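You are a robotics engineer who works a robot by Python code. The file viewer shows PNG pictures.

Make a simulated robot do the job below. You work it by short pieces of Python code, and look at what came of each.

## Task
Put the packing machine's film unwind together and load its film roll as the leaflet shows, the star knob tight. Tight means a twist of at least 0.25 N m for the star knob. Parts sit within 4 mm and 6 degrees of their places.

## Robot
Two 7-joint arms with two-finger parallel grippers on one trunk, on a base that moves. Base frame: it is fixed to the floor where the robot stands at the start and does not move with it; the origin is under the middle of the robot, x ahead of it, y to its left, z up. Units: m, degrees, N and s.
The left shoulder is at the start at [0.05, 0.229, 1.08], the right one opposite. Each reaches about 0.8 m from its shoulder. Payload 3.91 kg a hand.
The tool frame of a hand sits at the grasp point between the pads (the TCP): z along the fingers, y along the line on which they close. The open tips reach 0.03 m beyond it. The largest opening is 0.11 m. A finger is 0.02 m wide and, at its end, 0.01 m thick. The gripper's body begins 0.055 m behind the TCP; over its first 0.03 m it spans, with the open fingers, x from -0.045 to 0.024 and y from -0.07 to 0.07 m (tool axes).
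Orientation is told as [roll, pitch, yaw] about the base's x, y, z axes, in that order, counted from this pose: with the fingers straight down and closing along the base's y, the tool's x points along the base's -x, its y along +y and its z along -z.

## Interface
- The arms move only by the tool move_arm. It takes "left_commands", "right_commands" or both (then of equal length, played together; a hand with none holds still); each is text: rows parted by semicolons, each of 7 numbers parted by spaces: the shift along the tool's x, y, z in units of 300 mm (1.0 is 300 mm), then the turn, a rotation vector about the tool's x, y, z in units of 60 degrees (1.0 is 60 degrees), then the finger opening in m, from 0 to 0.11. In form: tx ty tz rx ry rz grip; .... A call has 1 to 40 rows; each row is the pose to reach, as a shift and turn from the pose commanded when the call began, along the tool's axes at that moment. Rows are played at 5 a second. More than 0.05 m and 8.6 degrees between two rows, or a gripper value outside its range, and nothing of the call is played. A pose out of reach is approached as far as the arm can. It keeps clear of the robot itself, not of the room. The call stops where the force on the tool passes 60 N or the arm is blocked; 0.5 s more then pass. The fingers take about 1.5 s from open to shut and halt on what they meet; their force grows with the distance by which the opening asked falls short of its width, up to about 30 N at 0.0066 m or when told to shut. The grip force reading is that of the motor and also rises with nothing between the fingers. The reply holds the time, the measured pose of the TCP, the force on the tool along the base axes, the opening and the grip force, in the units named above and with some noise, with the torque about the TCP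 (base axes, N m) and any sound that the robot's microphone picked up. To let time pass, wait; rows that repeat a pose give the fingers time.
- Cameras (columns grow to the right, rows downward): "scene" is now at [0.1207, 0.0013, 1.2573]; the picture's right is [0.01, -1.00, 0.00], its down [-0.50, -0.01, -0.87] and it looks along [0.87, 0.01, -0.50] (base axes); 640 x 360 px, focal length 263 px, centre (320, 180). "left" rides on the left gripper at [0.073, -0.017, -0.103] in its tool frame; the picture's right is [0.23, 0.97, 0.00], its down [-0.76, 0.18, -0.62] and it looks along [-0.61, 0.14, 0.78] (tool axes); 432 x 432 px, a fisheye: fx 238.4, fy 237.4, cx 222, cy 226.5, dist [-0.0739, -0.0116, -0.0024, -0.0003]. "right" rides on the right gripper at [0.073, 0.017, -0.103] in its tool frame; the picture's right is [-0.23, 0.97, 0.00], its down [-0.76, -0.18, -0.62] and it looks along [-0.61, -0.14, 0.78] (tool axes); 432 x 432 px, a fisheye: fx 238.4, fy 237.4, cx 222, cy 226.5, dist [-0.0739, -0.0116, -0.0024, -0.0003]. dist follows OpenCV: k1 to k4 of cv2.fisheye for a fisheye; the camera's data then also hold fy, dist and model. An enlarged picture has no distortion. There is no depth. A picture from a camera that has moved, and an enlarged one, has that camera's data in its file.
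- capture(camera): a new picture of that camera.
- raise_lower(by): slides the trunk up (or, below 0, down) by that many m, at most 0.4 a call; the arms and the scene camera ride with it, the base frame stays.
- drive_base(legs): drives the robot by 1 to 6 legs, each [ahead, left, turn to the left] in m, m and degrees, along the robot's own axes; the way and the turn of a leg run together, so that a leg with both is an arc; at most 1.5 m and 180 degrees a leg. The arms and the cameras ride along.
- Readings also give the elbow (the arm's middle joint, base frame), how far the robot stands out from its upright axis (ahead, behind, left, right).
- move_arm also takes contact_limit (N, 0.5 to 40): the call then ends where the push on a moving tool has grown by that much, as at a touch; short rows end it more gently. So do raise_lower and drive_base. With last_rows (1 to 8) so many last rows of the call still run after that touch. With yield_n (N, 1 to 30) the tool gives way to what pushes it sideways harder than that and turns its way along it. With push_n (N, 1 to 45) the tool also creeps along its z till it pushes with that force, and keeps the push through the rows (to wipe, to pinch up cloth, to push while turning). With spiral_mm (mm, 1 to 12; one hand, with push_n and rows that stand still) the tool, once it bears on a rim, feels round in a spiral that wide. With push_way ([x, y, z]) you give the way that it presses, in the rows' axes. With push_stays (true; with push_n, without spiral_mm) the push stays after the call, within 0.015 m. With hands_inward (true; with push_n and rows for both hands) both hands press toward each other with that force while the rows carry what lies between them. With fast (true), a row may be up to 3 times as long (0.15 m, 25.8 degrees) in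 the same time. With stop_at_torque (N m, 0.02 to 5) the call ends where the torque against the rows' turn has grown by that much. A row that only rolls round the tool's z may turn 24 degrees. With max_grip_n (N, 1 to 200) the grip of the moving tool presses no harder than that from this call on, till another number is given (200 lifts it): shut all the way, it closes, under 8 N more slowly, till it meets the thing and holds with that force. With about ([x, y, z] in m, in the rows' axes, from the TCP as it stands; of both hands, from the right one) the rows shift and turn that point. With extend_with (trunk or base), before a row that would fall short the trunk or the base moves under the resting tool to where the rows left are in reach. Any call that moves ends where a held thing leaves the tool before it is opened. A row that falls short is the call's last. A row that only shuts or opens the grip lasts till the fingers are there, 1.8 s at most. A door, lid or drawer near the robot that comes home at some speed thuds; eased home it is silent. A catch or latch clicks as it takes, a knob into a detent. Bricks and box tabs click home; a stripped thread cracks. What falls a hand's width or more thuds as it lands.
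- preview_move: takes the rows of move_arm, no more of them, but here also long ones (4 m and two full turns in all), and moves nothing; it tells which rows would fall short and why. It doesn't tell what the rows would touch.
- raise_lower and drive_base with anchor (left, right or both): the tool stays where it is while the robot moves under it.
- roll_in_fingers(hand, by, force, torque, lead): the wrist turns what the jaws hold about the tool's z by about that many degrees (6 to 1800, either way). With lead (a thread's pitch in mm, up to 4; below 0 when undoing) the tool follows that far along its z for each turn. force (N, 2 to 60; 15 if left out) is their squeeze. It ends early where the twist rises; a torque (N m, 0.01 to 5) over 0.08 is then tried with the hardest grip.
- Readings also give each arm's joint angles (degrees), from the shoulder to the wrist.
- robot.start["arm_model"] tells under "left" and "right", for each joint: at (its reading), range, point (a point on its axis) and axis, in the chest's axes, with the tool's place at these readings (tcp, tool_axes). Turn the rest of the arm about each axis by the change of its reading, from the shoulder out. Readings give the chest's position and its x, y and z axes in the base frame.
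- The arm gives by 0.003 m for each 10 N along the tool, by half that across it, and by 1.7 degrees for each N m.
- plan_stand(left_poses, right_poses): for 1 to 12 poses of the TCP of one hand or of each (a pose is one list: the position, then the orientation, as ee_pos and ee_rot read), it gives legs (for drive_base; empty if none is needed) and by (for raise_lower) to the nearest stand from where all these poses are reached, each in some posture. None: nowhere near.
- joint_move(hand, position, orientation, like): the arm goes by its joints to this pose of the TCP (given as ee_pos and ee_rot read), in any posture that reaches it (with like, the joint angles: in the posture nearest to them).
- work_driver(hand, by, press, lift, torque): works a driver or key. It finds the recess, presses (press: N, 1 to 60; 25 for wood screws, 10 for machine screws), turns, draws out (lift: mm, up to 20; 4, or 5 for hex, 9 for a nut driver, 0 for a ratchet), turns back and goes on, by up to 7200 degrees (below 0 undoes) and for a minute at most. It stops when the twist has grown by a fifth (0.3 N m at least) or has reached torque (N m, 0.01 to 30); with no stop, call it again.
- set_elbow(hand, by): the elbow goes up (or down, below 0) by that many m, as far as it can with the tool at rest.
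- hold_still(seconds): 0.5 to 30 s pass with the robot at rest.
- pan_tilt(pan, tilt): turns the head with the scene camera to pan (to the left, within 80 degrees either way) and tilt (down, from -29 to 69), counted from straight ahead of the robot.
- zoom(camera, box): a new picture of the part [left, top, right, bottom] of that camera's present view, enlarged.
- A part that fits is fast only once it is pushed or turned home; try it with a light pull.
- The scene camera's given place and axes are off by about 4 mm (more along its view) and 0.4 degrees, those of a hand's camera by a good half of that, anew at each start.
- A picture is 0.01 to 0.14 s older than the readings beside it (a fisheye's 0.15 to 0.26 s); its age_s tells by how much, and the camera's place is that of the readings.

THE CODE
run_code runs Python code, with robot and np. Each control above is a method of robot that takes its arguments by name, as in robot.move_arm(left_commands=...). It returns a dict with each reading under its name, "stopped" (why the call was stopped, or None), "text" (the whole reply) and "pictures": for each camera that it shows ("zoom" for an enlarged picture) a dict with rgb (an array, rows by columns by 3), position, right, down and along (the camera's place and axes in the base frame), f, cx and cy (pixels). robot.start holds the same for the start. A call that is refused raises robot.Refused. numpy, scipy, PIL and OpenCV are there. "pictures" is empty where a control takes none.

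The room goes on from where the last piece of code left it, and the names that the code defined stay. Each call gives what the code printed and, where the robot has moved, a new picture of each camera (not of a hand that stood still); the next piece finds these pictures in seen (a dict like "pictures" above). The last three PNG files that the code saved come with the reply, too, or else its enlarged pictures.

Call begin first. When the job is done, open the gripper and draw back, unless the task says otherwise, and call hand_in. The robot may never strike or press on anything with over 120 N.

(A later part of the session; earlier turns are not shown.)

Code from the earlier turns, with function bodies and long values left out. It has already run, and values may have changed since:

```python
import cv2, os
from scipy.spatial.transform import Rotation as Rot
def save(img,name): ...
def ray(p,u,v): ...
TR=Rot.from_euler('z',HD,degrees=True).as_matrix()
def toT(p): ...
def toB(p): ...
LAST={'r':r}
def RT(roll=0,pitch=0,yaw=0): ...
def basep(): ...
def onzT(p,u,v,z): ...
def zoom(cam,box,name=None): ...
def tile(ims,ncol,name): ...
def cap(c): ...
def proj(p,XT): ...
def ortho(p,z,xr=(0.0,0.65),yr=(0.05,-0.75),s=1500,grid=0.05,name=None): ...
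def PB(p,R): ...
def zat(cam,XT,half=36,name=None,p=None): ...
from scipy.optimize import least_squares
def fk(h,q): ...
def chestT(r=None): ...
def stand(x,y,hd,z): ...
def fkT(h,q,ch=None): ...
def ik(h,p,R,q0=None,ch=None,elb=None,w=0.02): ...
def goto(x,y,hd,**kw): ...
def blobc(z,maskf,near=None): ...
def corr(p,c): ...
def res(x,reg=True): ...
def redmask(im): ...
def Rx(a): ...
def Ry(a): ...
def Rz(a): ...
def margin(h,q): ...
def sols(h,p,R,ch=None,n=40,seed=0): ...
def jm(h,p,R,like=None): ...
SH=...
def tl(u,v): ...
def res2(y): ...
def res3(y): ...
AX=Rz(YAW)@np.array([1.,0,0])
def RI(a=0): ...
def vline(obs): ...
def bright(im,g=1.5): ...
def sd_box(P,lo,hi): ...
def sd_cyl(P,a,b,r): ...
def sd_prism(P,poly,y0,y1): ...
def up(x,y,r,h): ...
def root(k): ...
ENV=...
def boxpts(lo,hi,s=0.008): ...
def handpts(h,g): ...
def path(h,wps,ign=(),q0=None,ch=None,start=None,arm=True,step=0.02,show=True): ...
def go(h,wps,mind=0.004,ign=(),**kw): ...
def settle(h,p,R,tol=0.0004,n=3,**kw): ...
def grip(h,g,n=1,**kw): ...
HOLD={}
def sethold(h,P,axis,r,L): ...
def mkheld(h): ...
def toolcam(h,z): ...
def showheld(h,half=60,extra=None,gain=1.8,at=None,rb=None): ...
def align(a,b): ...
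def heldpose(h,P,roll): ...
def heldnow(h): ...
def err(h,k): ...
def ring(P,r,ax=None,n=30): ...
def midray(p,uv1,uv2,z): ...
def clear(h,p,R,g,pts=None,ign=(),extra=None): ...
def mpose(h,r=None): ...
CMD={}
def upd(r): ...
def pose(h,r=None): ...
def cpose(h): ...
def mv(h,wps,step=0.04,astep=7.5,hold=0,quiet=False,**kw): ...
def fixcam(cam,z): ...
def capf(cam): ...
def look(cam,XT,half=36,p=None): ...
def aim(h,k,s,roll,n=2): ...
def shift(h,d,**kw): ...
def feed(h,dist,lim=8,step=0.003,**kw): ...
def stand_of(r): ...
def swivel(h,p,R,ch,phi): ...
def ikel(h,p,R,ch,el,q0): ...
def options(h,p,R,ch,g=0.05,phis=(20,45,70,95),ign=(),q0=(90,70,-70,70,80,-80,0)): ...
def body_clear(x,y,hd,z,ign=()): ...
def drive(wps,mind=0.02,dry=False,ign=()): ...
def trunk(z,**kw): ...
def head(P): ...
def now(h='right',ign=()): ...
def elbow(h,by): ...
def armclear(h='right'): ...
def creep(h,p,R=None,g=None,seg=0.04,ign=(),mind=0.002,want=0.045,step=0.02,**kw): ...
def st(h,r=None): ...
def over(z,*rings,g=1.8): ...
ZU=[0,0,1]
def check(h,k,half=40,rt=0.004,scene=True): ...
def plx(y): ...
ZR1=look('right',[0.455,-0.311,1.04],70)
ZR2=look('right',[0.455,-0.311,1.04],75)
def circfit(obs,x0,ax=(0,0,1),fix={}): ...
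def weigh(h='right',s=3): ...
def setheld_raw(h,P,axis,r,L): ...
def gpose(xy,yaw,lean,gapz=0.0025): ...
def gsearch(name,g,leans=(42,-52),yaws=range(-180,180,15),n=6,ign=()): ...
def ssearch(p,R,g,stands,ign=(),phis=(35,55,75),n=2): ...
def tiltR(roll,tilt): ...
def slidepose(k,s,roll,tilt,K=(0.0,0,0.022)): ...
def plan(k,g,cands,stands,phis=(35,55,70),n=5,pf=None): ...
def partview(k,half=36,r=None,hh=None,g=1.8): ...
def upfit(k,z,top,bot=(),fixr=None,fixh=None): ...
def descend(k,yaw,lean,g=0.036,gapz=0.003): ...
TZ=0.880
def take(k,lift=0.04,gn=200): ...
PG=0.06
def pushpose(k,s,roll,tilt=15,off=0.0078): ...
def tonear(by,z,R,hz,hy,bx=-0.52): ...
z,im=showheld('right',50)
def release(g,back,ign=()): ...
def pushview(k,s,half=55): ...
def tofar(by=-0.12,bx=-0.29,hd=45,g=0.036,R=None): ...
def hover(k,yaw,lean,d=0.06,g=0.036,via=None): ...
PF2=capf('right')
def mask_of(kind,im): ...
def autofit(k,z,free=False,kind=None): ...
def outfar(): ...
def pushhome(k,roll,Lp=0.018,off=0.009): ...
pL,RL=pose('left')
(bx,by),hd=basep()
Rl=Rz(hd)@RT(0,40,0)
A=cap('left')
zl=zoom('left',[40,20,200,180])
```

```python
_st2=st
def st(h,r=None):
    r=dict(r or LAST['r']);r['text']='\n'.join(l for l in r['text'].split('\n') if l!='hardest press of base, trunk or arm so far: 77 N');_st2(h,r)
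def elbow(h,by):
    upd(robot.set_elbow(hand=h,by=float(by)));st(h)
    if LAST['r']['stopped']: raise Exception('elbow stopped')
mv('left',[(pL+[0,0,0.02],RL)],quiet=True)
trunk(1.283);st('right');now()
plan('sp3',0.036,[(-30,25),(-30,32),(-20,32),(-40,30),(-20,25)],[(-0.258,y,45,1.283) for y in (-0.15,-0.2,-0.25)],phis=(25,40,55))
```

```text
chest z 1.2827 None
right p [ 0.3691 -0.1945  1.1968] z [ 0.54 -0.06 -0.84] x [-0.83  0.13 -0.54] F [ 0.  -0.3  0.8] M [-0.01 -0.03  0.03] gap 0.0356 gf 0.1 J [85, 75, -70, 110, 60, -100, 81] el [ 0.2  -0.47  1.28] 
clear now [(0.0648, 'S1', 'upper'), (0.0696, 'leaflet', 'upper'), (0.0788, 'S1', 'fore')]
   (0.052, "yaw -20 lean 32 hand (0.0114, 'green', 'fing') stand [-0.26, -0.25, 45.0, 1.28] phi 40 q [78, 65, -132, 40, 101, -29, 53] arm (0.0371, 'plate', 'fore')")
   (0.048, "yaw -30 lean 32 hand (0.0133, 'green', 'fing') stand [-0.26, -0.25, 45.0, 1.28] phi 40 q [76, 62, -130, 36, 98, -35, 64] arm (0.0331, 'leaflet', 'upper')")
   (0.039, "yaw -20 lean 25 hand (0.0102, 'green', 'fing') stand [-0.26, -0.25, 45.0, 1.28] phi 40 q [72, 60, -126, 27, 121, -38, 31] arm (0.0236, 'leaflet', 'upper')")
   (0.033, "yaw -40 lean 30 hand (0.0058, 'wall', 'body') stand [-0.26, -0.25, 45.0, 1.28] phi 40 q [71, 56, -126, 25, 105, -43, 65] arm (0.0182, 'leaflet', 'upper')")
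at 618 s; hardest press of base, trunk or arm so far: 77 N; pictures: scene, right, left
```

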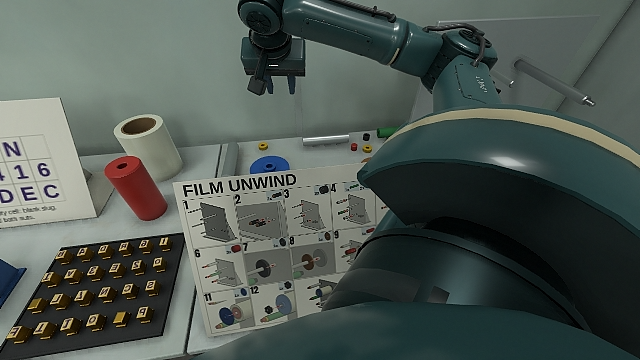

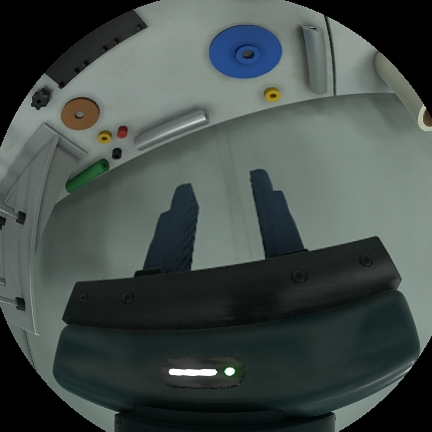

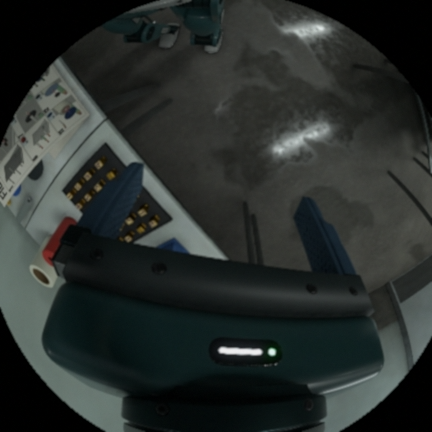

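```python
plan('sp3',0.036,[(-30,25),(-30,32),(-20,32),(-20,25)],[(-0.255,y,60,1.283) for y in (-0.22,-0.28,-0.33)],phis=(25,40,55))
elbow('right',0.05)
creep('right',[0.48,-0.30,1.15],RT(0,-20,-20),seg=0.05,want=0.05)
upd(robot.hold_still(seconds=0.5));PF3=capf('right')
Z1=look('right',[0.57,-0.48,0.89],60);Z2=look('right',[0.63,-0.26,0.90],60);Z3=look('right',[0.58,-0.34,0.89],70)
e=ENV['sp3']
tile([over(Z1,ring(e[1],0.012,ZU),ring(ENV['green'][1],0.018,[0,1,0])),bright(Z2['rgb'],1.8),over(Z3,ring(ENV['grey2'][1],0.018,[0,1,0]),ring(ENV['grey2'][2],0.018,[0,1,0]))],3,'a.png')
```

```text
(0.063, "yaw -30 lean 32 hand (0.0133, 'green', 'fing') stand [-0.26, -0.28, 60.0, 1.28] phi 40 q [71, 84, -125, 51, 87, -33, 75] arm (0.0481, 'plate', 'fore')")
   (0.061, "yaw -20 lean 25 hand (0.0102, 'green', 'fing') stand [-0.26, -0.22, 60.0, 1.28] phi 25 q [57, 83, -123, 35, 141, -31, 19] arm (0.0459, 'leaflet', 'upper')")
   (0.06, "yaw -20 lean 32 hand (0.0114, 'green', 'fing') stand [-0.26, -0.22, 60.0, 1.28] phi 40 q [-24, 86, -29, 46, 102, -25, 45] arm (0.0454, 'plate', 'fore')")
   (0.058, "yaw -30 lean 25 hand (0.0093, 'wall', 'body') stand [-0.26, -0.22, 60.0, 1.28] phi 25 q [59, 81, -126, 33, 134, -34, 35] arm (0.0435, 'leaflet', 'upper')")
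right p [ 0.369  -0.1948  1.1968] z [ 0.54 -0.06 -0.84] x [-0.83  0.13 -0.54] F [0.2 1.6 0.1] M [ 0.02  0.01 -0.02] gap 0.0356 gf 0.0 J [118, 75, -109, 110, 67, -92, 85] el [ 0.19 -0.47  1.33] 
right p [ 0.4798 -0.3001  1.1501] z [ 0.32 -0.12 -0.94] x [-0.88  0.32 -0.34] F [ 0.1 -0.1  0.6] M [-0.01  0.01  0.  ] gap 0.0356 gf 0.0 J [116, 76, -114, 76, 78, -84, 65] el [ 0.19 -0.47  1.31] 
  arm (0.0724, 'S1', 'upper')
at 624 s; hardest press of base, trunk or arm so far: 77 N; pictures: scene, right, a.png
```

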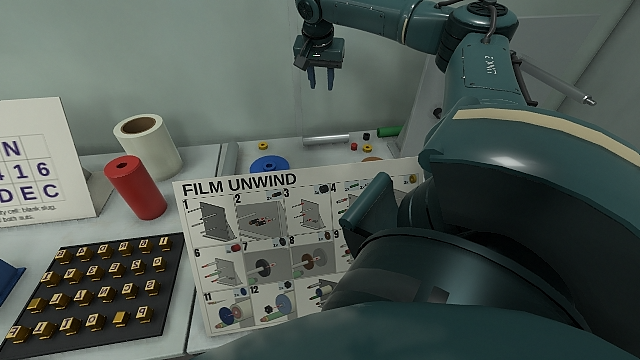

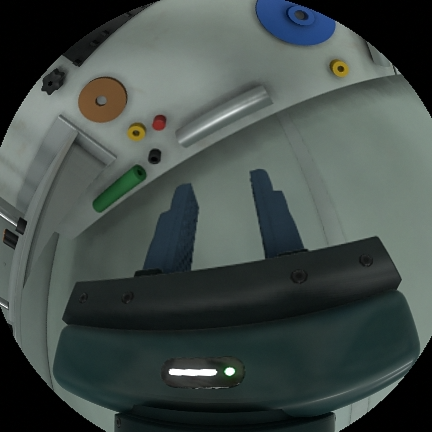

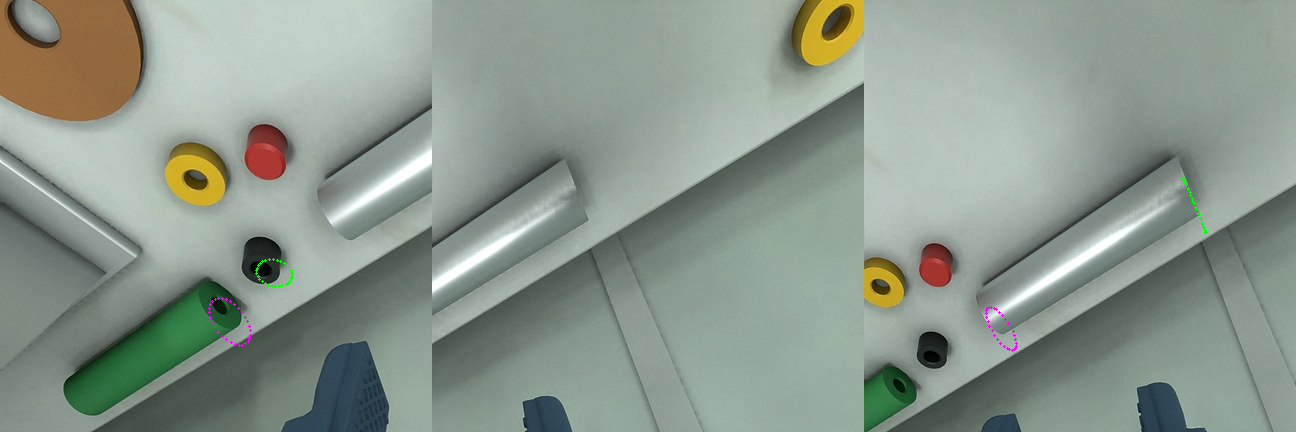

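```python
ENV['sp3']=up(*onzT(Z1,261,260,TZ+0.009)[:2],0.012,0.018);autofit('sp3',Z1)
ENV['col2']=up(*onzT(Z1,196,174,TZ+0.006)[:2],0.016,0.012);autofit('col2',Z1)
ENV['cap3']=up(*onzT(Z1,266,152,TZ+0.01)[:2],0.011,0.02);autofit('cap3',Z1,free=True)
for k in ('col1','col3'): ENV[k]=up(*ENV[k][1][:2],0.016,0.012)
ga=onzT(Z1,220,306,TZ+0.0175);gb=midray(Z1,(66,384),(100,414),TZ+0.0175);print('green',ga,gb)
a_=midray(Z3,(315,157),(337,217),TZ+0.0175);b_=midray(Z3,(114,294),(146,333),TZ+0.0175);print('grey2',a_,b_)
o,d1=ray(Z3,315,157);_,d2=ray(Z3,337,217);print('dia',np.linalg.norm(toB(a_)-o)*np.linalg.norm(d1-d2))
print('seam',vline([(Z2,215,385),(ZR2,304,390),(ZR1,386,230)]),vline([(Z2,215,385),(ZR2,304,390)]), 'width',[onzT(Z2,u,v,TZ) for u,v in((161,251),(185,236))])
print('foot corner',onzT(Z1,139,257,TZ+0.008),'table back',onzT(Z2,300,165,TZ))
print('grey1',midray(PF2,(378,148),(403,152),TZ+0.0175))
```

```text
sp3 [ 0.5683 -0.4792  0.012   0.018 ] rms px 0.3
col2 [ 0.5053 -0.4651  0.016   0.012 ] rms px 0.4
cap3 [ 0.5172 -0.4211  0.0114  0.0205] rms px 0.3
green [ 0.5745 -0.5254  0.8975] [ 0.5776 -0.6912  0.8975]
grey2 [ 0.5692 -0.2504  0.8975] [ 0.5672 -0.4104  0.8975]
dia 0.03622826372105352
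seam [ 0.6602 -0.2592] [ 0.6959 -0.2571] width [array([ 0.6215, -0.2564,  0.88  ]), array([ 0.6211, -0.2389,  0.88  ])]
foot corner [ 0.5211 -0.5402  0.888 ] table back [ 0.6198 -0.1645  0.88  ]
grey1 [ 0.5762 -0.0088  0.8975]
at 624 s; hardest press of base, trunk or arm so far: 77 N; pictures: none, as the robot has not moved
```

```python
ENV['wall']=('box',[0.648,-3,0],[1,3,3])
RR=0.018
ENV['green']=('cyl',[0.5745,-0.5254,TZ+RR],[0.5775,-0.686,TZ+RR],RR)
ENV['grey2']=('cyl',[0.5692,-0.2504,TZ+RR],[0.5672,-0.4104,TZ+RR],RR)
ENV['grey1']=('cyl',[0.416,-0.008,TZ+RR],[0.576,-0.009,TZ+RR],RR)
ENV['foot']=('box',[0.362,-0.944,TZ],[0.524,-0.539,0.89])
for k in ('cap1','cap2','cap3'): ENV[k]=up(*ENV[k][1][:2],0.0112,0.02)
plan('sp3',0.036,[(-30,25),(-30,30),(-20,30),(-20,25),(-10,28)],[(-0.26,y,hd,1.283) for y,hd in ((-0.2,50),(-0.24,50),(-0.24,56),(-0.28,56))],phis=(30,45,60),n=6)
```

```text
(0.065, "yaw -30 lean 30 hand (0.0147, 'green', 'fing') stand [-0.26, -0.24, 56.0, 1.28] phi 45 q [64, 84, -112, 51, 87, -35, 69] arm (0.0502, 'leaflet', 'upper')")
   (0.061, "yaw -30 lean 25 hand (0.0149, 'green', 'fing') stand [-0.26, -0.24, 56.0, 1.28] phi 45 q [62, 82, -110, 44, 101, -38, 55] arm (0.0464, 'leaflet', 'upper')")
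   (0.057, "yaw -20 lean 30 hand (0.0129, 'green', 'fing') stand [-0.26, -0.2, 50.0, 1.28] phi 45 q [66, 79, -115, 46, 99, -29, 46] arm (0.0417, 'leaflet', 'upper')")
   (0.054, "yaw -20 lean 25 hand (0.0119, 'green', 'fing') stand [-0.26, -0.24, 56.0, 1.28] phi 45 q [56, 84, -105, 46, 105, -34, 42] arm (0.0392, 'plate', 'fore')")
   (0.047, "yaw -10 lean 28 hand (0.0104, 'green', 'fing') stand [-0.26, -0.2, 50.0, 1.28] phi 45 q [61, 80, -110, 43, 114, -29, 22] arm (0.0321, 'plate', 'fore')")
at 624 s; hardest press of base, trunk or arm so far: 77 N; pictures: none, as the robot has not moved
```

```python
def creep(h,p,R=None,g=None,seg=0.04,ign=(),mind=0.002,want=0.045,step=0.02,**kw):
    p0,R0_=cpose(h);p=np.array(p,float);R=R0_ if R is None else R
    rv=Rot.from_matrix(R0_.T@R).as_rotvec();n=int(max(1,np.ceil(np.linalg.norm(p-p0)/seg),np.ceil(np.degrees(np.linalg.norm(rv))/20)))
    for i in range(1,n+1):
        w=[(p0+(p-p0)*i/n,R0_@Rot.from_rotvec(rv*i/n).as_matrix(),g)]
        r=go(h,w,mind=mind,ign=ign,quiet=True,step=step,hold=2 if i==n else 0,**kw)
        if r['stopped']: break
        c=armclear(h)
        if c[0]<want and i<n and margin(h,np.array(LAST['r'][h+'_joint angles']))>12 and LAST['r']['chest position'][2]>1.25:
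            upd(robot.set_elbow(hand=h,by=0.02));print('  elbow up',c,'->',armclear(h))
            if LAST['r']['stopped']: st(h);raise Exception('elbow stopped')
    st(h);print('  arm',armclear(h),'chest',LAST['r']['chest position'][2])
drive([(-0.279,-0.205,55),(-0.262,-0.24,55)])
head([0.5,-0.4,0.95])
Z1=hover('sp3',-30,28,via=[0.50,-0.40,1.06]);autofit('sp3',Z1)
z,im=partview('sp3');save(im,'a.png')
```

```text
drive clearance (0.0877, 'S1', 'right upper')
base [-0.264 -0.24 ] 55.0 None
  elbow up (0.0413, 'S1', 'upper') -> (0.0445, 'S1', 'upper')
  elbow up (0.0234, 'S1', 'upper') -> (0.0336, 'S1', 'upper')
right p [ 0.4994 -0.4     1.0601] z [ 0.41 -0.24 -0.88] x [-0.76  0.44 -0.47] F [ 0.1 -0.1  0.6] M [ 0.   -0.03  0.03] gap 0.0356 gf 0.0 J [52, 101, -71, 87, 69, -65, 82] el [ 0.19 -0.53  1.32] 
  arm (0.0344, 'S1', 'upper') chest 1.2863
  elbow up (0.0328, 'S1', 'upper') -> (0.0525, 'S1', 'upper')
  elbow up (0.0446, 'S1', 'upper') -> (0.0636, 'S1', 'upper')
right p [ 0.5365 -0.461   0.9664] z [ 0.4  -0.23 -0.88] x [-0.77  0.44 -0.47] F [-0.3  0.3 -0.1] M [-0.01  0.01 -0.01] gap 0.0356 gf 0.1 J [3, 94, -44, 66, 81, -42, 74] el [ 0.22 -0.49  1.3 ] 
  arm (0.0441, 'S1', 'upper') chest 1.2843
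sp3 [ 0.5713 -0.4793  0.012   0.018 ] rms px 0.5
at 642 s; hardest press of base, trunk or arm so far: 77 N; pictures: scene, right, left, a.png
```

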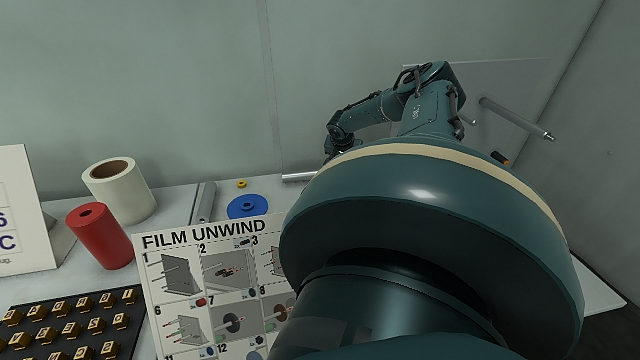

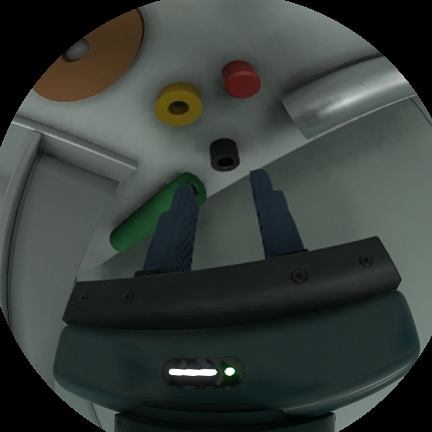

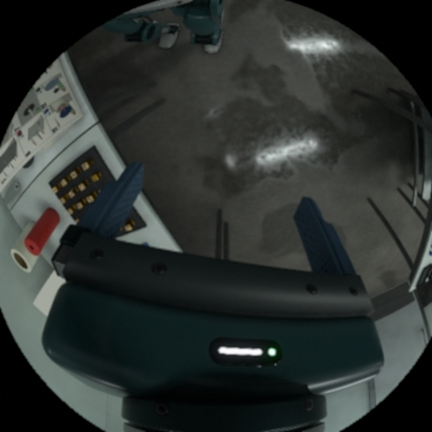

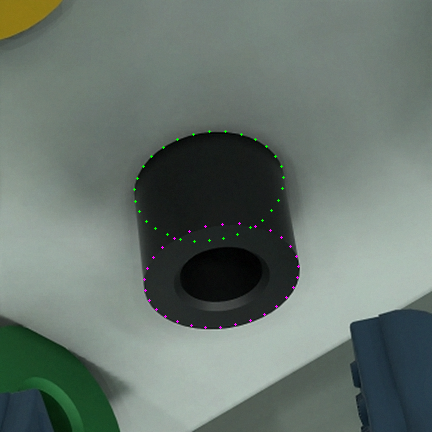

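```python
Z2=descend('sp3',-30,28,gapz=0.002);now(ign=('sp3','table'))
```

```text
right p [ 0.552  -0.4681  0.9395] z [ 0.4  -0.23 -0.88] x [-0.77  0.44 -0.47] F [0.2 0.1 0.3] M [0.01 0.02 0.  ] gap 0.0356 gf 0.0 J [7, 86, -40, 56, 76, -45, 67] el [ 0.22 -0.49  1.25] 
  arm (0.036, 'S1', 'upper') chest 1.2843
right p [ 0.564  -0.4749  0.913 ] z [ 0.4  -0.24 -0.88] x [-0.77  0.44 -0.47] F [0.1 0.2 0.4] M [0.01 0.02 0.02] gap 0.0356 gf 0.1 J [12, 78, -38, 45, 73, -46, 59] el [ 0.22 -0.47  1.21] 
  arm (0.0155, 'leaflet', 'upper') chest 1.2843
clear now [(0.0149, 'green', 'fing'), (0.0158, 'leaflet', 'upper'), (0.026, 'grey2', 'fing')]
at 646 s; hardest press of base, trunk or arm so far: 77 N; pictures: scene, right, a.png
```

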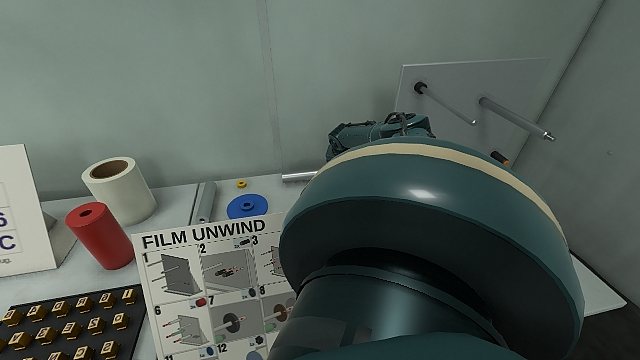

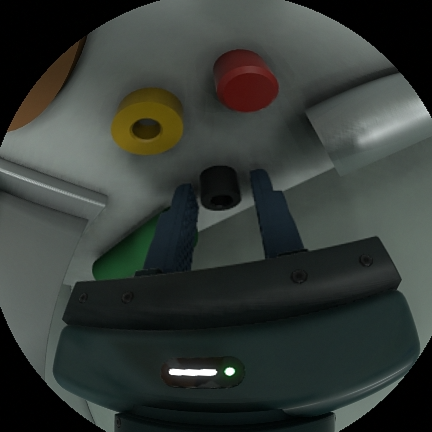

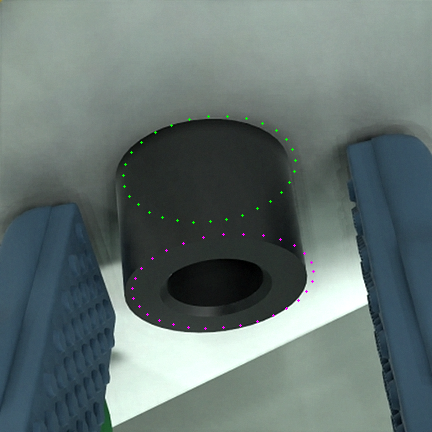

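```python
autofit('sp3',Z2)
e=ENV['sp3'];grip('right',0.0,max_grip_n=200)
sethold('right',e[1],[0,0,-1],0.012,0.018);ENV.pop('sp3')
shift('right',[0,0,0.01],quiet=True)
elbow('right',0.04);print(armclear())
p,R=cpose('right')
creep('right',p+[-0.005,0.0,0.04],ign=[('table','held')],step=0.012,seg=0.025)
upd(robot.hold_still(seconds=0.5));z,im0=showheld('right',45);save(im0,'a.png')
creep('right',[0.53,-0.36,1.06],seg=0.03)
creep('right',[0.45,-0.15,1.18],RT(0,-35,0),seg=0.05)
```

```text
sp3 [ 0.5708 -0.4805  0.012   0.018 ] rms px 16.0
right p [ 0.564  -0.4749  0.913 ] z [ 0.4  -0.24 -0.88] x [-0.77  0.44 -0.47] F [ 0.3  0.4 -0.2] M [-0.01 -0.01 -0.01] gap 0.0228 gf 29.7 J [12, 78, -38, 45, 73, -46, 59] el [ 0.22 -0.47  1.21] 
raw in-hand [ 0.0078 -0.0014  0.0333] [0.4679 0.0015 0.8838]
right p [ 0.5642 -0.4748  0.923 ] z [ 0.4  -0.23 -0.88] x [-0.77  0.44 -0.47] F [ 0.7 -0.6  0.5] M [ 0.02 -0.01  0.02] gap 0.0228 gf 29.8 J [70, 82, -118, 47, 95, -36, 61] el [ 0.24 -0.46  1.26] 
(0.0519, 'leaflet', 'upper')
right p [ 0.559  -0.4745  0.963 ] z [ 0.4  -0.23 -0.88] x [-0.77  0.44 -0.47] F [-0.5  0.   0. ] M [ 0.03 -0.03  0.01] gap 0.0228 gf 30.1 J [77, 89, -113, 55, 83, -44, 64] el [ 0.22 -0.48  1.27] 
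  arm (0.0434, 'S1', 'upper') chest 1.2854
  elbow up (0.0377, 'S1', 'upper') -> (0.0507, 'S1', 'upper')
right p [ 0.53   -0.36    1.0599] z [ 0.4  -0.23 -0.89] x [-0.77  0.44 -0.46] F [ 0.4 -0.3 -0.2] M [ 0.01  0.01 -0.01] gap 0.0228 gf 30.3 J [-22, 111, -17, 77, 90, -50, 83] el [ 0.23 -0.45  1.37] 
  arm (0.1265, 'plate', 'fore') chest 1.2851
right p [ 0.4502 -0.15    1.1798] z [ 0.57 -0.   -0.82] x [-0.82  0.   -0.57] F [0.1 0.7 0.3] M [0.01 0.02 0.01] gap 0.0228 gf 29.8 J [-23, 130, 0, 98, 87, -52, 85] el [ 0.2  -0.39  1.46] 
  arm (0.1629, 'leaflet', 'upper') chest 1.2858
at 667 s; hardest press of base, trunk or arm so far: 77 N; pictures: scene, right, a.png
```

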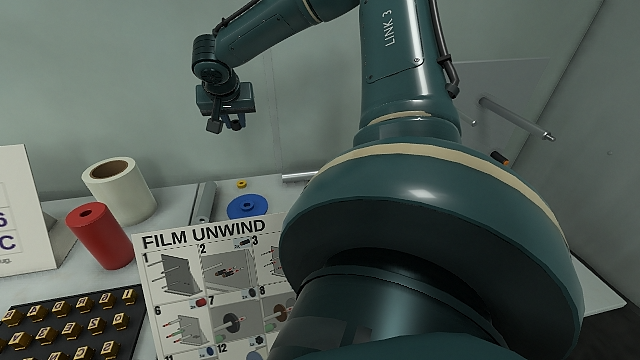

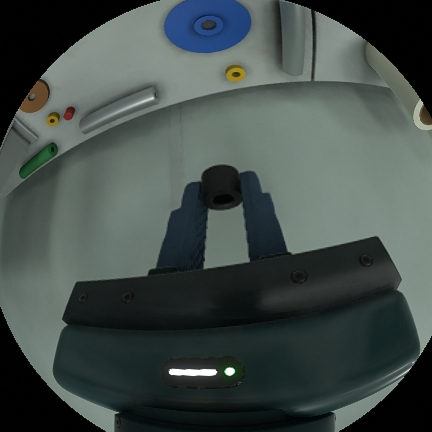

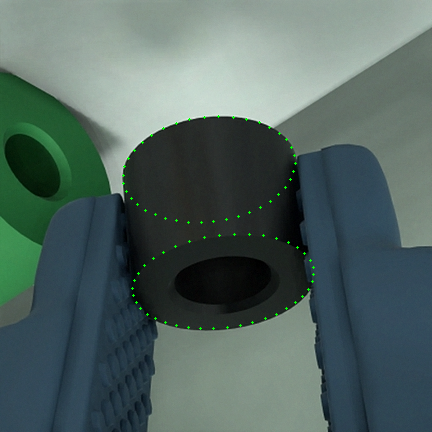

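```python
creep('right',[0.38,-0.12,1.27],RT(0,-45,10),seg=0.08)
drive([(-0.56,-0.24,None),(-0.56,-0.24,0)])
st('right')
def fixposture(p,R,like=(105,60,-95,110,50,-90,70)):
    q,e,ea,pts=ik('right',np.array(p),R,like);print(q,e,ea);assert e<0.002
    CMD.clear();jm('right',p,R,q)
fixposture([-0.05,-0.60,1.28],RT(0,-50,-30))
```

```text
right p [ 0.3797 -0.1199  1.2699] z [ 0.7   0.12 -0.71] x [-0.7  -0.13 -0.71] F [ 0.7 -0.1 -0.4] M [ 0.   -0.01 -0.01] gap 0.0228 gf 30.2 J [-7, 132, 5, 114, 80, -61, 88] el [ 0.17 -0.42  1.49] 
  arm (0.1727, 'leaflet', 'upper') chest 1.2863
drive clearance (0.0877, 'leaflet', 'right held')
base [-0.561 -0.24 ] -0.2 None
right p [-0.1013 -0.7037  1.27  ] z [ 0.49 -0.51 -0.71] x [-0.5   0.5  -0.71] F [ 0.1  1.  -0.4] M [0.01 0.02 0.  ] gap 0.0228 gf 30.0 J [-7, 132, 5, 114, 80, -61, 88] el [-0.47 -0.7   1.49] 
[109.   65.2 -89.8 115.6  55.6 -91.5  75.3] 0.0 0.0
right p [-0.0499 -0.6002  1.2854] z [ 0.66 -0.38 -0.64] x [-0.56  0.32 -0.76] F [ 0.1  0.2 -0.4] M [0.05 0.04 0.02] gap 0.0228 gf 30.3 J [106, 65, -85, 115, 55, -93, 74] el [-0.37 -0.74  1.33]
at 679 s; hardest press of base, trunk or arm so far: 77 N; pictures: scene, right, left
```

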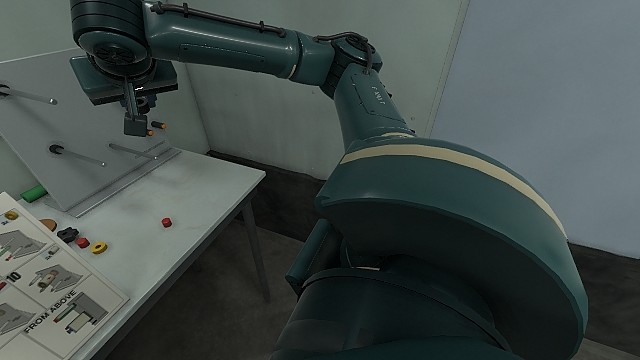

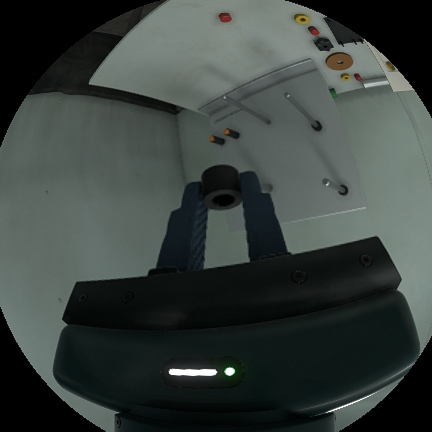

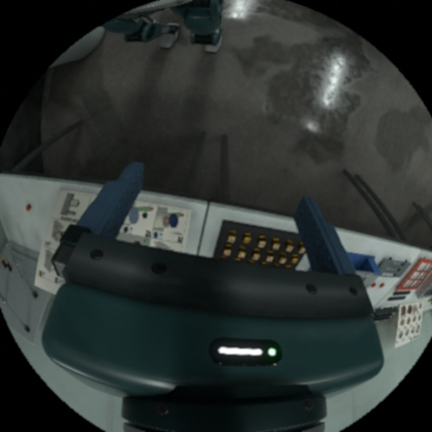

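```python
def tonear(by,z,R,hz,hy,bx=-0.52,bx2=None):
    (x,y),hd=basep()
    if abs(hd)>3: drive([(bx,y,hd),(bx,y,0)])
    (x,y),hd=basep()
    go('right',[([x+0.55,y-0.28,1.26],Ry(25)@RI(90))],step=0.03,astep=6,quiet=True)
    go('right',[([x+0.55,y-0.26,1.26],R)],step=0.03,astep=6,quiet=True)
    drive([(bx,by,0)])
    trunk(z);head([0.3,-0.7,1.05])
    (x,y),hd=basep()
    go('right',[([x+0.58,hy,hz],R)],step=0.03,astep=6,quiet=bx2 is not None)
    if bx2 is not None: drive([(bx2,y,None)]);st('right')
p1,R1_=heldpose('right',SH['S3'],10)
tonear(-0.50,1.16,R1_,p1[2],p1[1],bx2=-0.46)
go('right',[heldpose('right',SH['S3']-AX*0.025,10)],step=0.02,hold=2)
aim('right','S3',-0.02,10,n=1)
z=check('right','S3',scene=False)
```

```text
drive clearance (0.091, 'bin', 'legs')
base [-0.524 -0.51 ] -0.3 None
chest z 1.1602 None
drive clearance (0.0616, 'S3', 'right held')
base [-0.457 -0.508] -0.5 None
right p [ 0.1182 -0.7439  1.0209] z [ 0.88  0.09 -0.46] x [ 0.47 -0.15  0.87] F [-0.1 -0.2  0.3] M [0.02 0.04 0.  ] gap 0.0228 gf 30.3 J [103, 56, -116, 114, 23, -47, -81] el [-0.23 -0.99  1.19] 
right p [ 0.1521 -0.7443  1.0183] z [ 0.88  0.09 -0.46] x [ 0.47 -0.15  0.87] F [ 0.8 -0.3  0.3] M [-0.01 -0.02 -0.01] gap 0.0228 gf 29.7 J [102, 52, -116, 106, 25, -43, -82] el [-0.21 -0.97  1.2 ] 
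  S3: depth -20.4 mm, to plate 222.3; lateral y,z [0.2 0.3] angle y,z [-0.07 -0.15]
at 700 s; hardest press of base, trunk or arm so far: 77 N; pictures: scene, right, left, a.png
```

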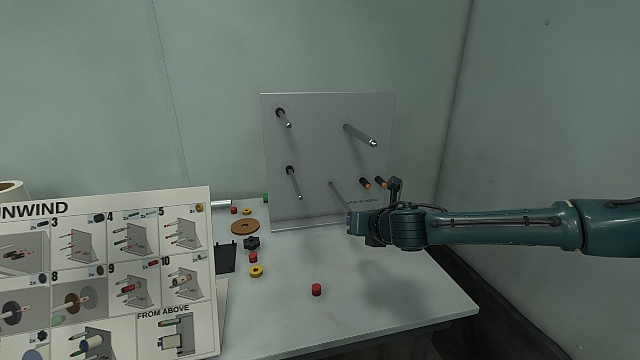

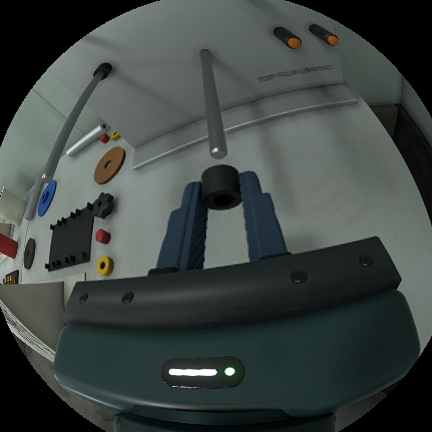

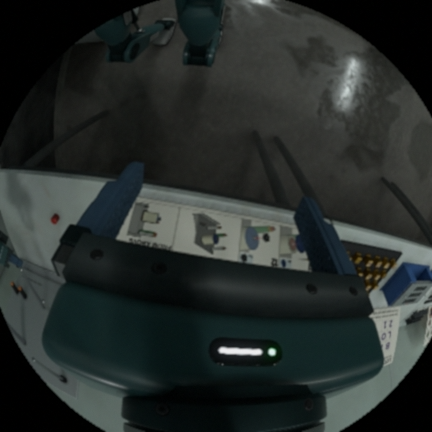

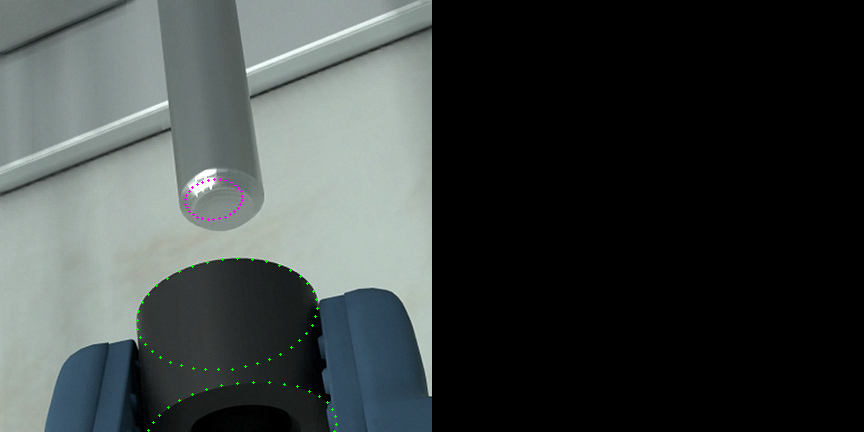

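```python
shift('right',0.001*pose('right')[1][:,1]+[0,0,-0.0004],quiet=True)
feed('right',0.06,8,0.003);s,_=err('right','S3')
assert s>0.035
release(PG,0.07)
drive([(-0.42,-0.508,None)],mind=0.005)
pushhome('S3',-55)
```

```text
right p [ 0.2173 -0.7438  1.0185] z [ 0.88  0.09 -0.46] x [ 0.47 -0.15  0.87] F [-0.3 -0.3  0.1] M [-0.04  0.02 -0.01] gap 0.0228 gf 29.9 J [100, 43, -116, 89, 30, -35, -86] el [-0.17 -0.94  1.2 ] 
  S3: depth 39.8 mm, to plate 162.1; lateral y,z [-0.6 -0.3] angle y,z [0.01 0.06]
right p [ 0.2173 -0.7438  1.0185] z [ 0.88  0.09 -0.46] x [ 0.47 -0.15  0.87] F [0.1 0.2 0.6] M [ 0.02  0.01 -0.02] gap 0.0597 gf 0.1 J [100, 43, -116, 89, 30, -35, -86] el [-0.17 -0.94  1.2 ] 
drive clearance (0.0222, 'S3', 'right fing')
base [-0.422 -0.513] -0.5 None
path 10 [(0.0115, ('S3', 'body'), 7), (0.0135, ('S3', 'wrist'), 8), (0.0245, ('S3', 'cam'), 7)] ikerr 0 margin 23 q [  84.4   25.3 -122.2   40.7  -69.3  -34.4  -52.7]
right p [ 0.3693 -0.7833  1.0238] z [0.96 0.23 0.14] x [-0.27  0.78  0.56] F [-4.2 -0.2  0.4] M [-0.01  0.07  0.14] gap 0.0596 gf 0.1 J [84, 25, -120, 39, -73, -33, -50] el [-0.08 -0.86  1.12] stopped in row 14 (right hand): the force on the tool changed by as much as was asked; the commanded pose now 
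finger to plate 0.01669190027782741 lat [-0.0111 -0.0065]
at 728 s; hardest press of base, trunk or arm so far: 77 N; pictures: scene, right, left, a.png
```

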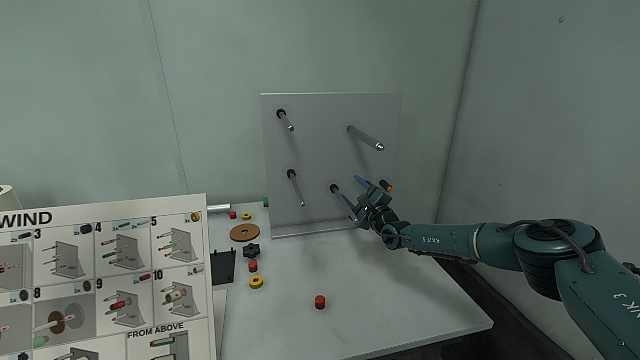

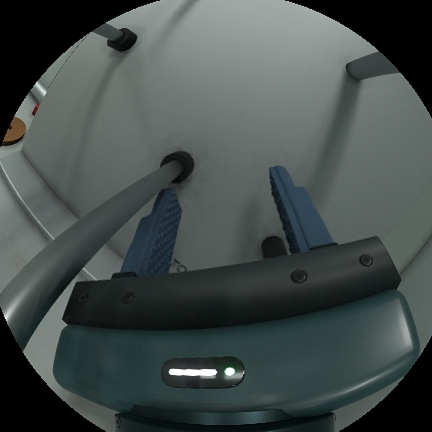

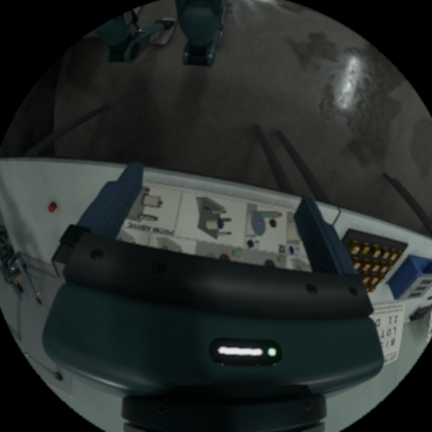

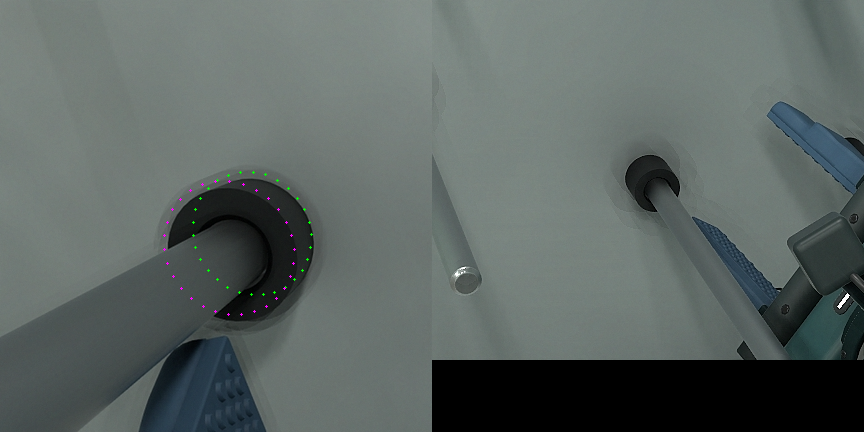

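```python
ENV['spS3']=('cyl',root('S3')-AX*0.018,root('S3'),0.012)
go('right',[pushpose('S3',-0.04,-55,off=0.012)],step=0.03,ign=[('S3','fing')],quiet=True)
p,R=cpose('right');go('right',[(p+[-0.03,0,0.04],RI(10))],quiet=True)
tofar(-0.03,-0.29,g=0.056)
elbow('right',0.06)
creep('right',[0.42,-0.01,1.06],RT(0,-30,0),seg=0.06,want=0.06)
creep('right',[0.44,-0.01,0.99],RT(0,-30,0),seg=0.04,want=0.05)
upd(robot.hold_still(seconds=0.5))
def rollview(k,half=85):
    e=ENV[k];a=np.array(e[1]);b=np.array(e[2]);ax=(b-a)/np.linalg.norm(b-a)
    z=look('right',(a+b)/2,half);return z,over(z,ring(a,RR,ax),ring(b,RR,ax),g=1.4)
Z1,im=rollview('grey1');save(im,'a.png')
```

```text
drive clearance (0.083, 'bin', 'legs')
base [-0.495 -0.509] -0.4 None
chest z 1.2809 None
drive clearance (0.0842, 'leaflet', 'right fing')
base [-0.505 -0.032] 45.0 None
drive clearance (0.0772, 'leaflet', 'right upper')
base [-0.291 -0.03 ] 45.3 None
right p [0.3101 0.1059 1.261 ] z [ 0.69  0.13 -0.71] x [-0.7  -0.12 -0.71] F [-0.1 -0.1  0.9] M [-0.01 -0.02  0.01] gap 0.0558 gf 0.1 J [91, 56, -69, 111, 52, -104, 77] el [ 0.21 -0.2   1.29] 
clear now [(0.076, 'leaflet', 'upper'), (0.1061, 'leaflet', 'fore'), (0.1282, 'lg1', 'upper')]
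right p [0.3101 0.106  1.261 ] z [ 0.7   0.13 -0.71] x [-0.69 -0.12 -0.71] F [-0.1  0.7  0.3] M [-0.01 -0.01  0.01] gap 0.0558 gf 0.0 J [111, 58, -94, 111, 60, -95, 83] el [ 0.2  -0.22  1.34] 
right p [ 0.4206 -0.0099  1.0601] z [ 0.5   0.   -0.86] x [-0.86 -0.   -0.5 ] F [0.4 0.8 0.4] M [-0.03  0.01 -0.01] gap 0.0558 gf 0.1 J [90, 71, -101, 94, 60, -70, 76] el [ 0.19 -0.27  1.28] 
  arm (0.0678, 'leaflet', 'upper') chest 1.2818
right p [ 0.44   -0.0099  0.99  ] z [ 0.5  -0.   -0.87] x [-0.87  0.   -0.5 ] F [ 0.1 -0.3 -0.9] M [0.01 0.06 0.04] gap 0.0558 gf 0.0 J [84, 66, -105, 84, 58, -59, 78] el [ 0.2  -0.25  1.26] 
  arm (0.0534, 'leaflet', 'upper') chest 1.282
at 763 s; hardest press of base, trunk or arm so far: 77 N; pictures: scene, right, left, a.png
```

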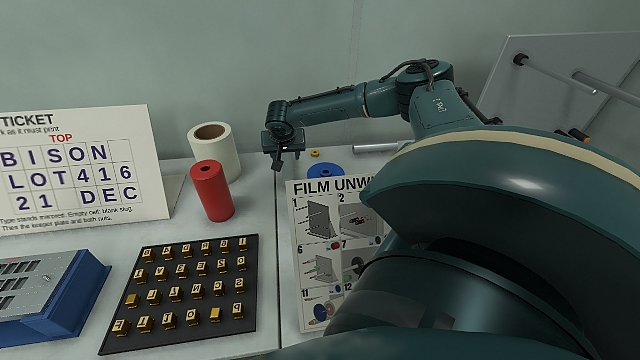

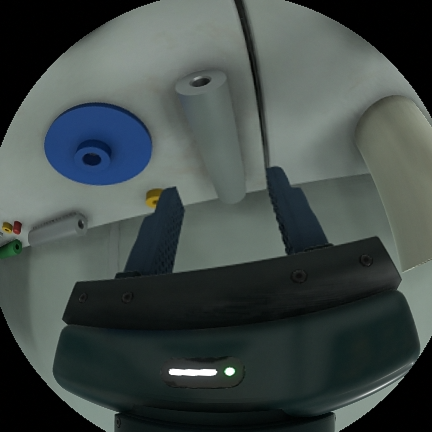

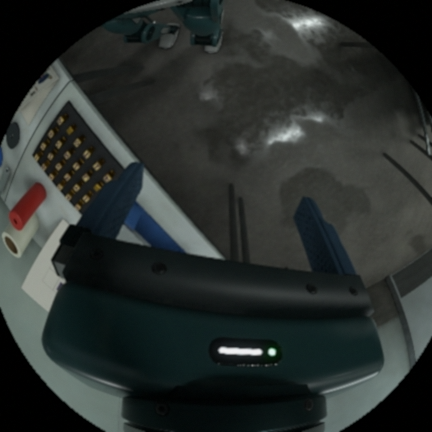

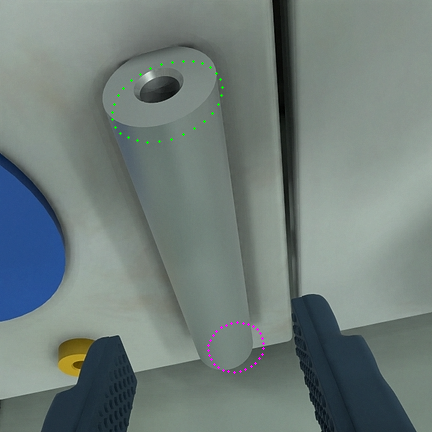

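```python
def rayT(z,u,v):
    o,d=ray(z,u,v);return toT(o),TR.T@d
def cylres(z,A,ax,L,r,endA=(),endB=(),side=()):
    e=[]
    for pts,C in ((endA,A),(endB,A+ax*L)):
        Q=proj(z,ring(C,r,ax,720))
        sc=np.linalg.norm(toT(z['position'])-C)/z['f']*1000;c0=proj(z,C)
        for uv in pts:
            dd=np.linalg.norm(Q-uv,axis=1);j=dd.argmin();t=Q[(j+1)%720]-Q[j-1];n=np.array([t[1],-t[0]])/np.linalg.norm(t)
            if n@(Q[j]-c0)<0: n=-n
            e.append(n@(np.array(uv)-Q[j])*sc)
    for uv in side:
        o,d=rayT(z,*uv);n=np.cross(d,ax);n/=np.linalg.norm(n);e.append((abs((A-o)@n)-r)*1000)
    return e
RL_=0.16
def liefit(k,z,endA=(),endB=(),side=(),free=False):
    e=ENV[k];a=np.array(e[1]);b=np.array(e[2]);x0=np.array([a[0],a[1],np.arctan2(*(b-a)[[1,0]]),RL_,RR])
    def un(x): return np.array([x[0],x[1],TZ+x[4]]),np.array([np.cos(x[2]),np.sin(x[2]),0]),x[3],x[4]
    f=lambda x: np.r_[cylres(z,*un(x),endA,endB,side),(x[3:]-x0[3:])*(10 if free else 1e5)]
    s=least_squares(f,x0,x_scale=[.001,.001,.01,.001,.001],diff_step=1e-4);A,ax,L,r=un(s.x)
    print(k,A,'yaw',round(np.degrees(s.x[2]),1),L,r,np.round(s.fun[:-2],1));ENV[k]=('cyl',A,A+ax*L,r)
liefit('grey1',Z1,[(103,98),(217,74),(150,127),(165,47)],[(228,372)],[(198,350),(253,340),(112,128),(223,110)],free=True)
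def rollpose(k,s,lean,d=0.013,side=0):
    e=ENV[k];a=np.array(e[1]);b=np.array(e[2]);ax=(b-a)/np.linalg.norm(b-a);yw=np.degrees(np.arctan2(ax[1],ax[0]))
    R=Rz(yw)@Rx(side)@Ry(-lean)@RT()
    return a+ax*s+R[:,2]*(d-0.03),R,ax
pg,Rg,ax=rollpose('grey1',0.062,30,0.012)
print(clear('right',pg,Rg,0.056,None,())[:4])
```

```text
grey1 [ 0.4113 -0.0087  0.8979] yaw -2.1 0.16328685344326302 0.017943881801454273 [ 0.  -0.   0.1  0.1  0.  -0.3 -0.3  0.2  0.3]
[(0.0026, 'table', 'fing'), (0.0101, 'grey1', 'fing'), (0.0175, 'blue', 'fing'), (0.0335, 'grey1', 'body')]
at 763 s; hardest press of base, trunk or arm so far: 77 N; pictures: none, as the robot has not moved
```

```python
def takeroller(k,s,lean,side=0,d=0.012):
    pg,Rg,ax=rollpose(k,s,lean,d,side);e=ENV[k]
    creep('right',pg+[0,0,0.04],Rg,0.056,seg=0.04)
    creep('right',pg,Rg,0.056,seg=0.05,step=0.008,ign=(k,),mind=0.001,contact_limit=10)
    F0=weigh(s=1.5);M0=TR.T@np.array(LAST['r']['right_moment'])
    grip('right',0.0,max_grip_n=200)
    sethold('right',np.array(e[1])+ax*RL_,ax,RR,RL_);ENV.pop(k)
    p,R=cpose('right')
    creep('right',p+[0,0,0.04],ign=[('table','held'),('table','fing')],step=0.008,seg=0.05,mind=-0.002)
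    print('weight',weigh(s=2)-F0)
    return heldroll()
def heldroll(half=100):
    H=HOLD['right'];p,R=pose('right')
    z,im=showheld('right',half,at=p+R@(H['c']-H['a']*0.11),gain=1.4)
    z2,im2=showheld('right',40,at=p+R@H['c'],gain=1.4)
    tile([im,im2],2,'a.png');return z,z2
Z1,Z2=takeroller('grey1',0.062,30)
```

```text
right p [ 0.4647 -0.0108  0.9536] z [ 0.5  -0.02 -0.87] x [-0.87  0.03 -0.5 ] F [-0.4  0.  -0.2] M [ 0.01  0.01 -0.01] gap 0.0558 gf 0.1 J [79, 61, -105, 73, 60, -54, 76] el [ 0.21 -0.22  1.25] 
  arm (0.04, 'leaflet', 'upper') chest 1.2819
right p [ 0.4645 -0.0108  0.9137] z [ 0.5  -0.02 -0.87] x [-0.87  0.03 -0.5 ] F [ 0.2 -0.3 -0.7] M [ 0.02 -0.01  0.01] gap 0.0558 gf 0.1 J [77, 58, -109, 69, 60, -48, 79] el [ 0.21 -0.21  1.23] 
  arm (0.0281, 'leaflet', 'upper') chest 1.2785
mean F [0.27 0.16 0.4 ] M [-0.007 -0.008 -0.01 ]
right p [ 0.4645 -0.0108  0.9137] z [ 0.5  -0.02 -0.86] x [-0.86  0.03 -0.5 ] F [-0.  -0.8 -0.2] M [-0.01 -0.1  -0.04] gap 0.0344 gf 29.8 J [77, 58, -109, 69, 59, -48, 80] el [ 0.21 -0.21  1.23] 
raw in-hand [-0.0842 -0.      0.0675] [-0.8634 -0.0017  0.5045]
right p [ 0.4647 -0.011   0.9535] z [ 0.5  -0.02 -0.87] x [-0.86  0.03 -0.5 ] F [ 0.4 -0.2 -1.7] M [-0.02  0.08  0.  ] gap 0.0344 gf 29.7 J [81, 61, -107, 74, 60, -53, 77] el [ 0.21 -0.23  1.25] 
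  arm (0.0406, 'leaflet', 'upper') chest 1.2785
mean F [ 0.31  0.66 -2.5 ] M [0.018 0.051 0.03 ]
weight [ 0.0343  0.4988 -2.9   ]
at 773 s; hardest press of base, trunk or arm so far: 77 N; pictures: scene, right, a.png
```

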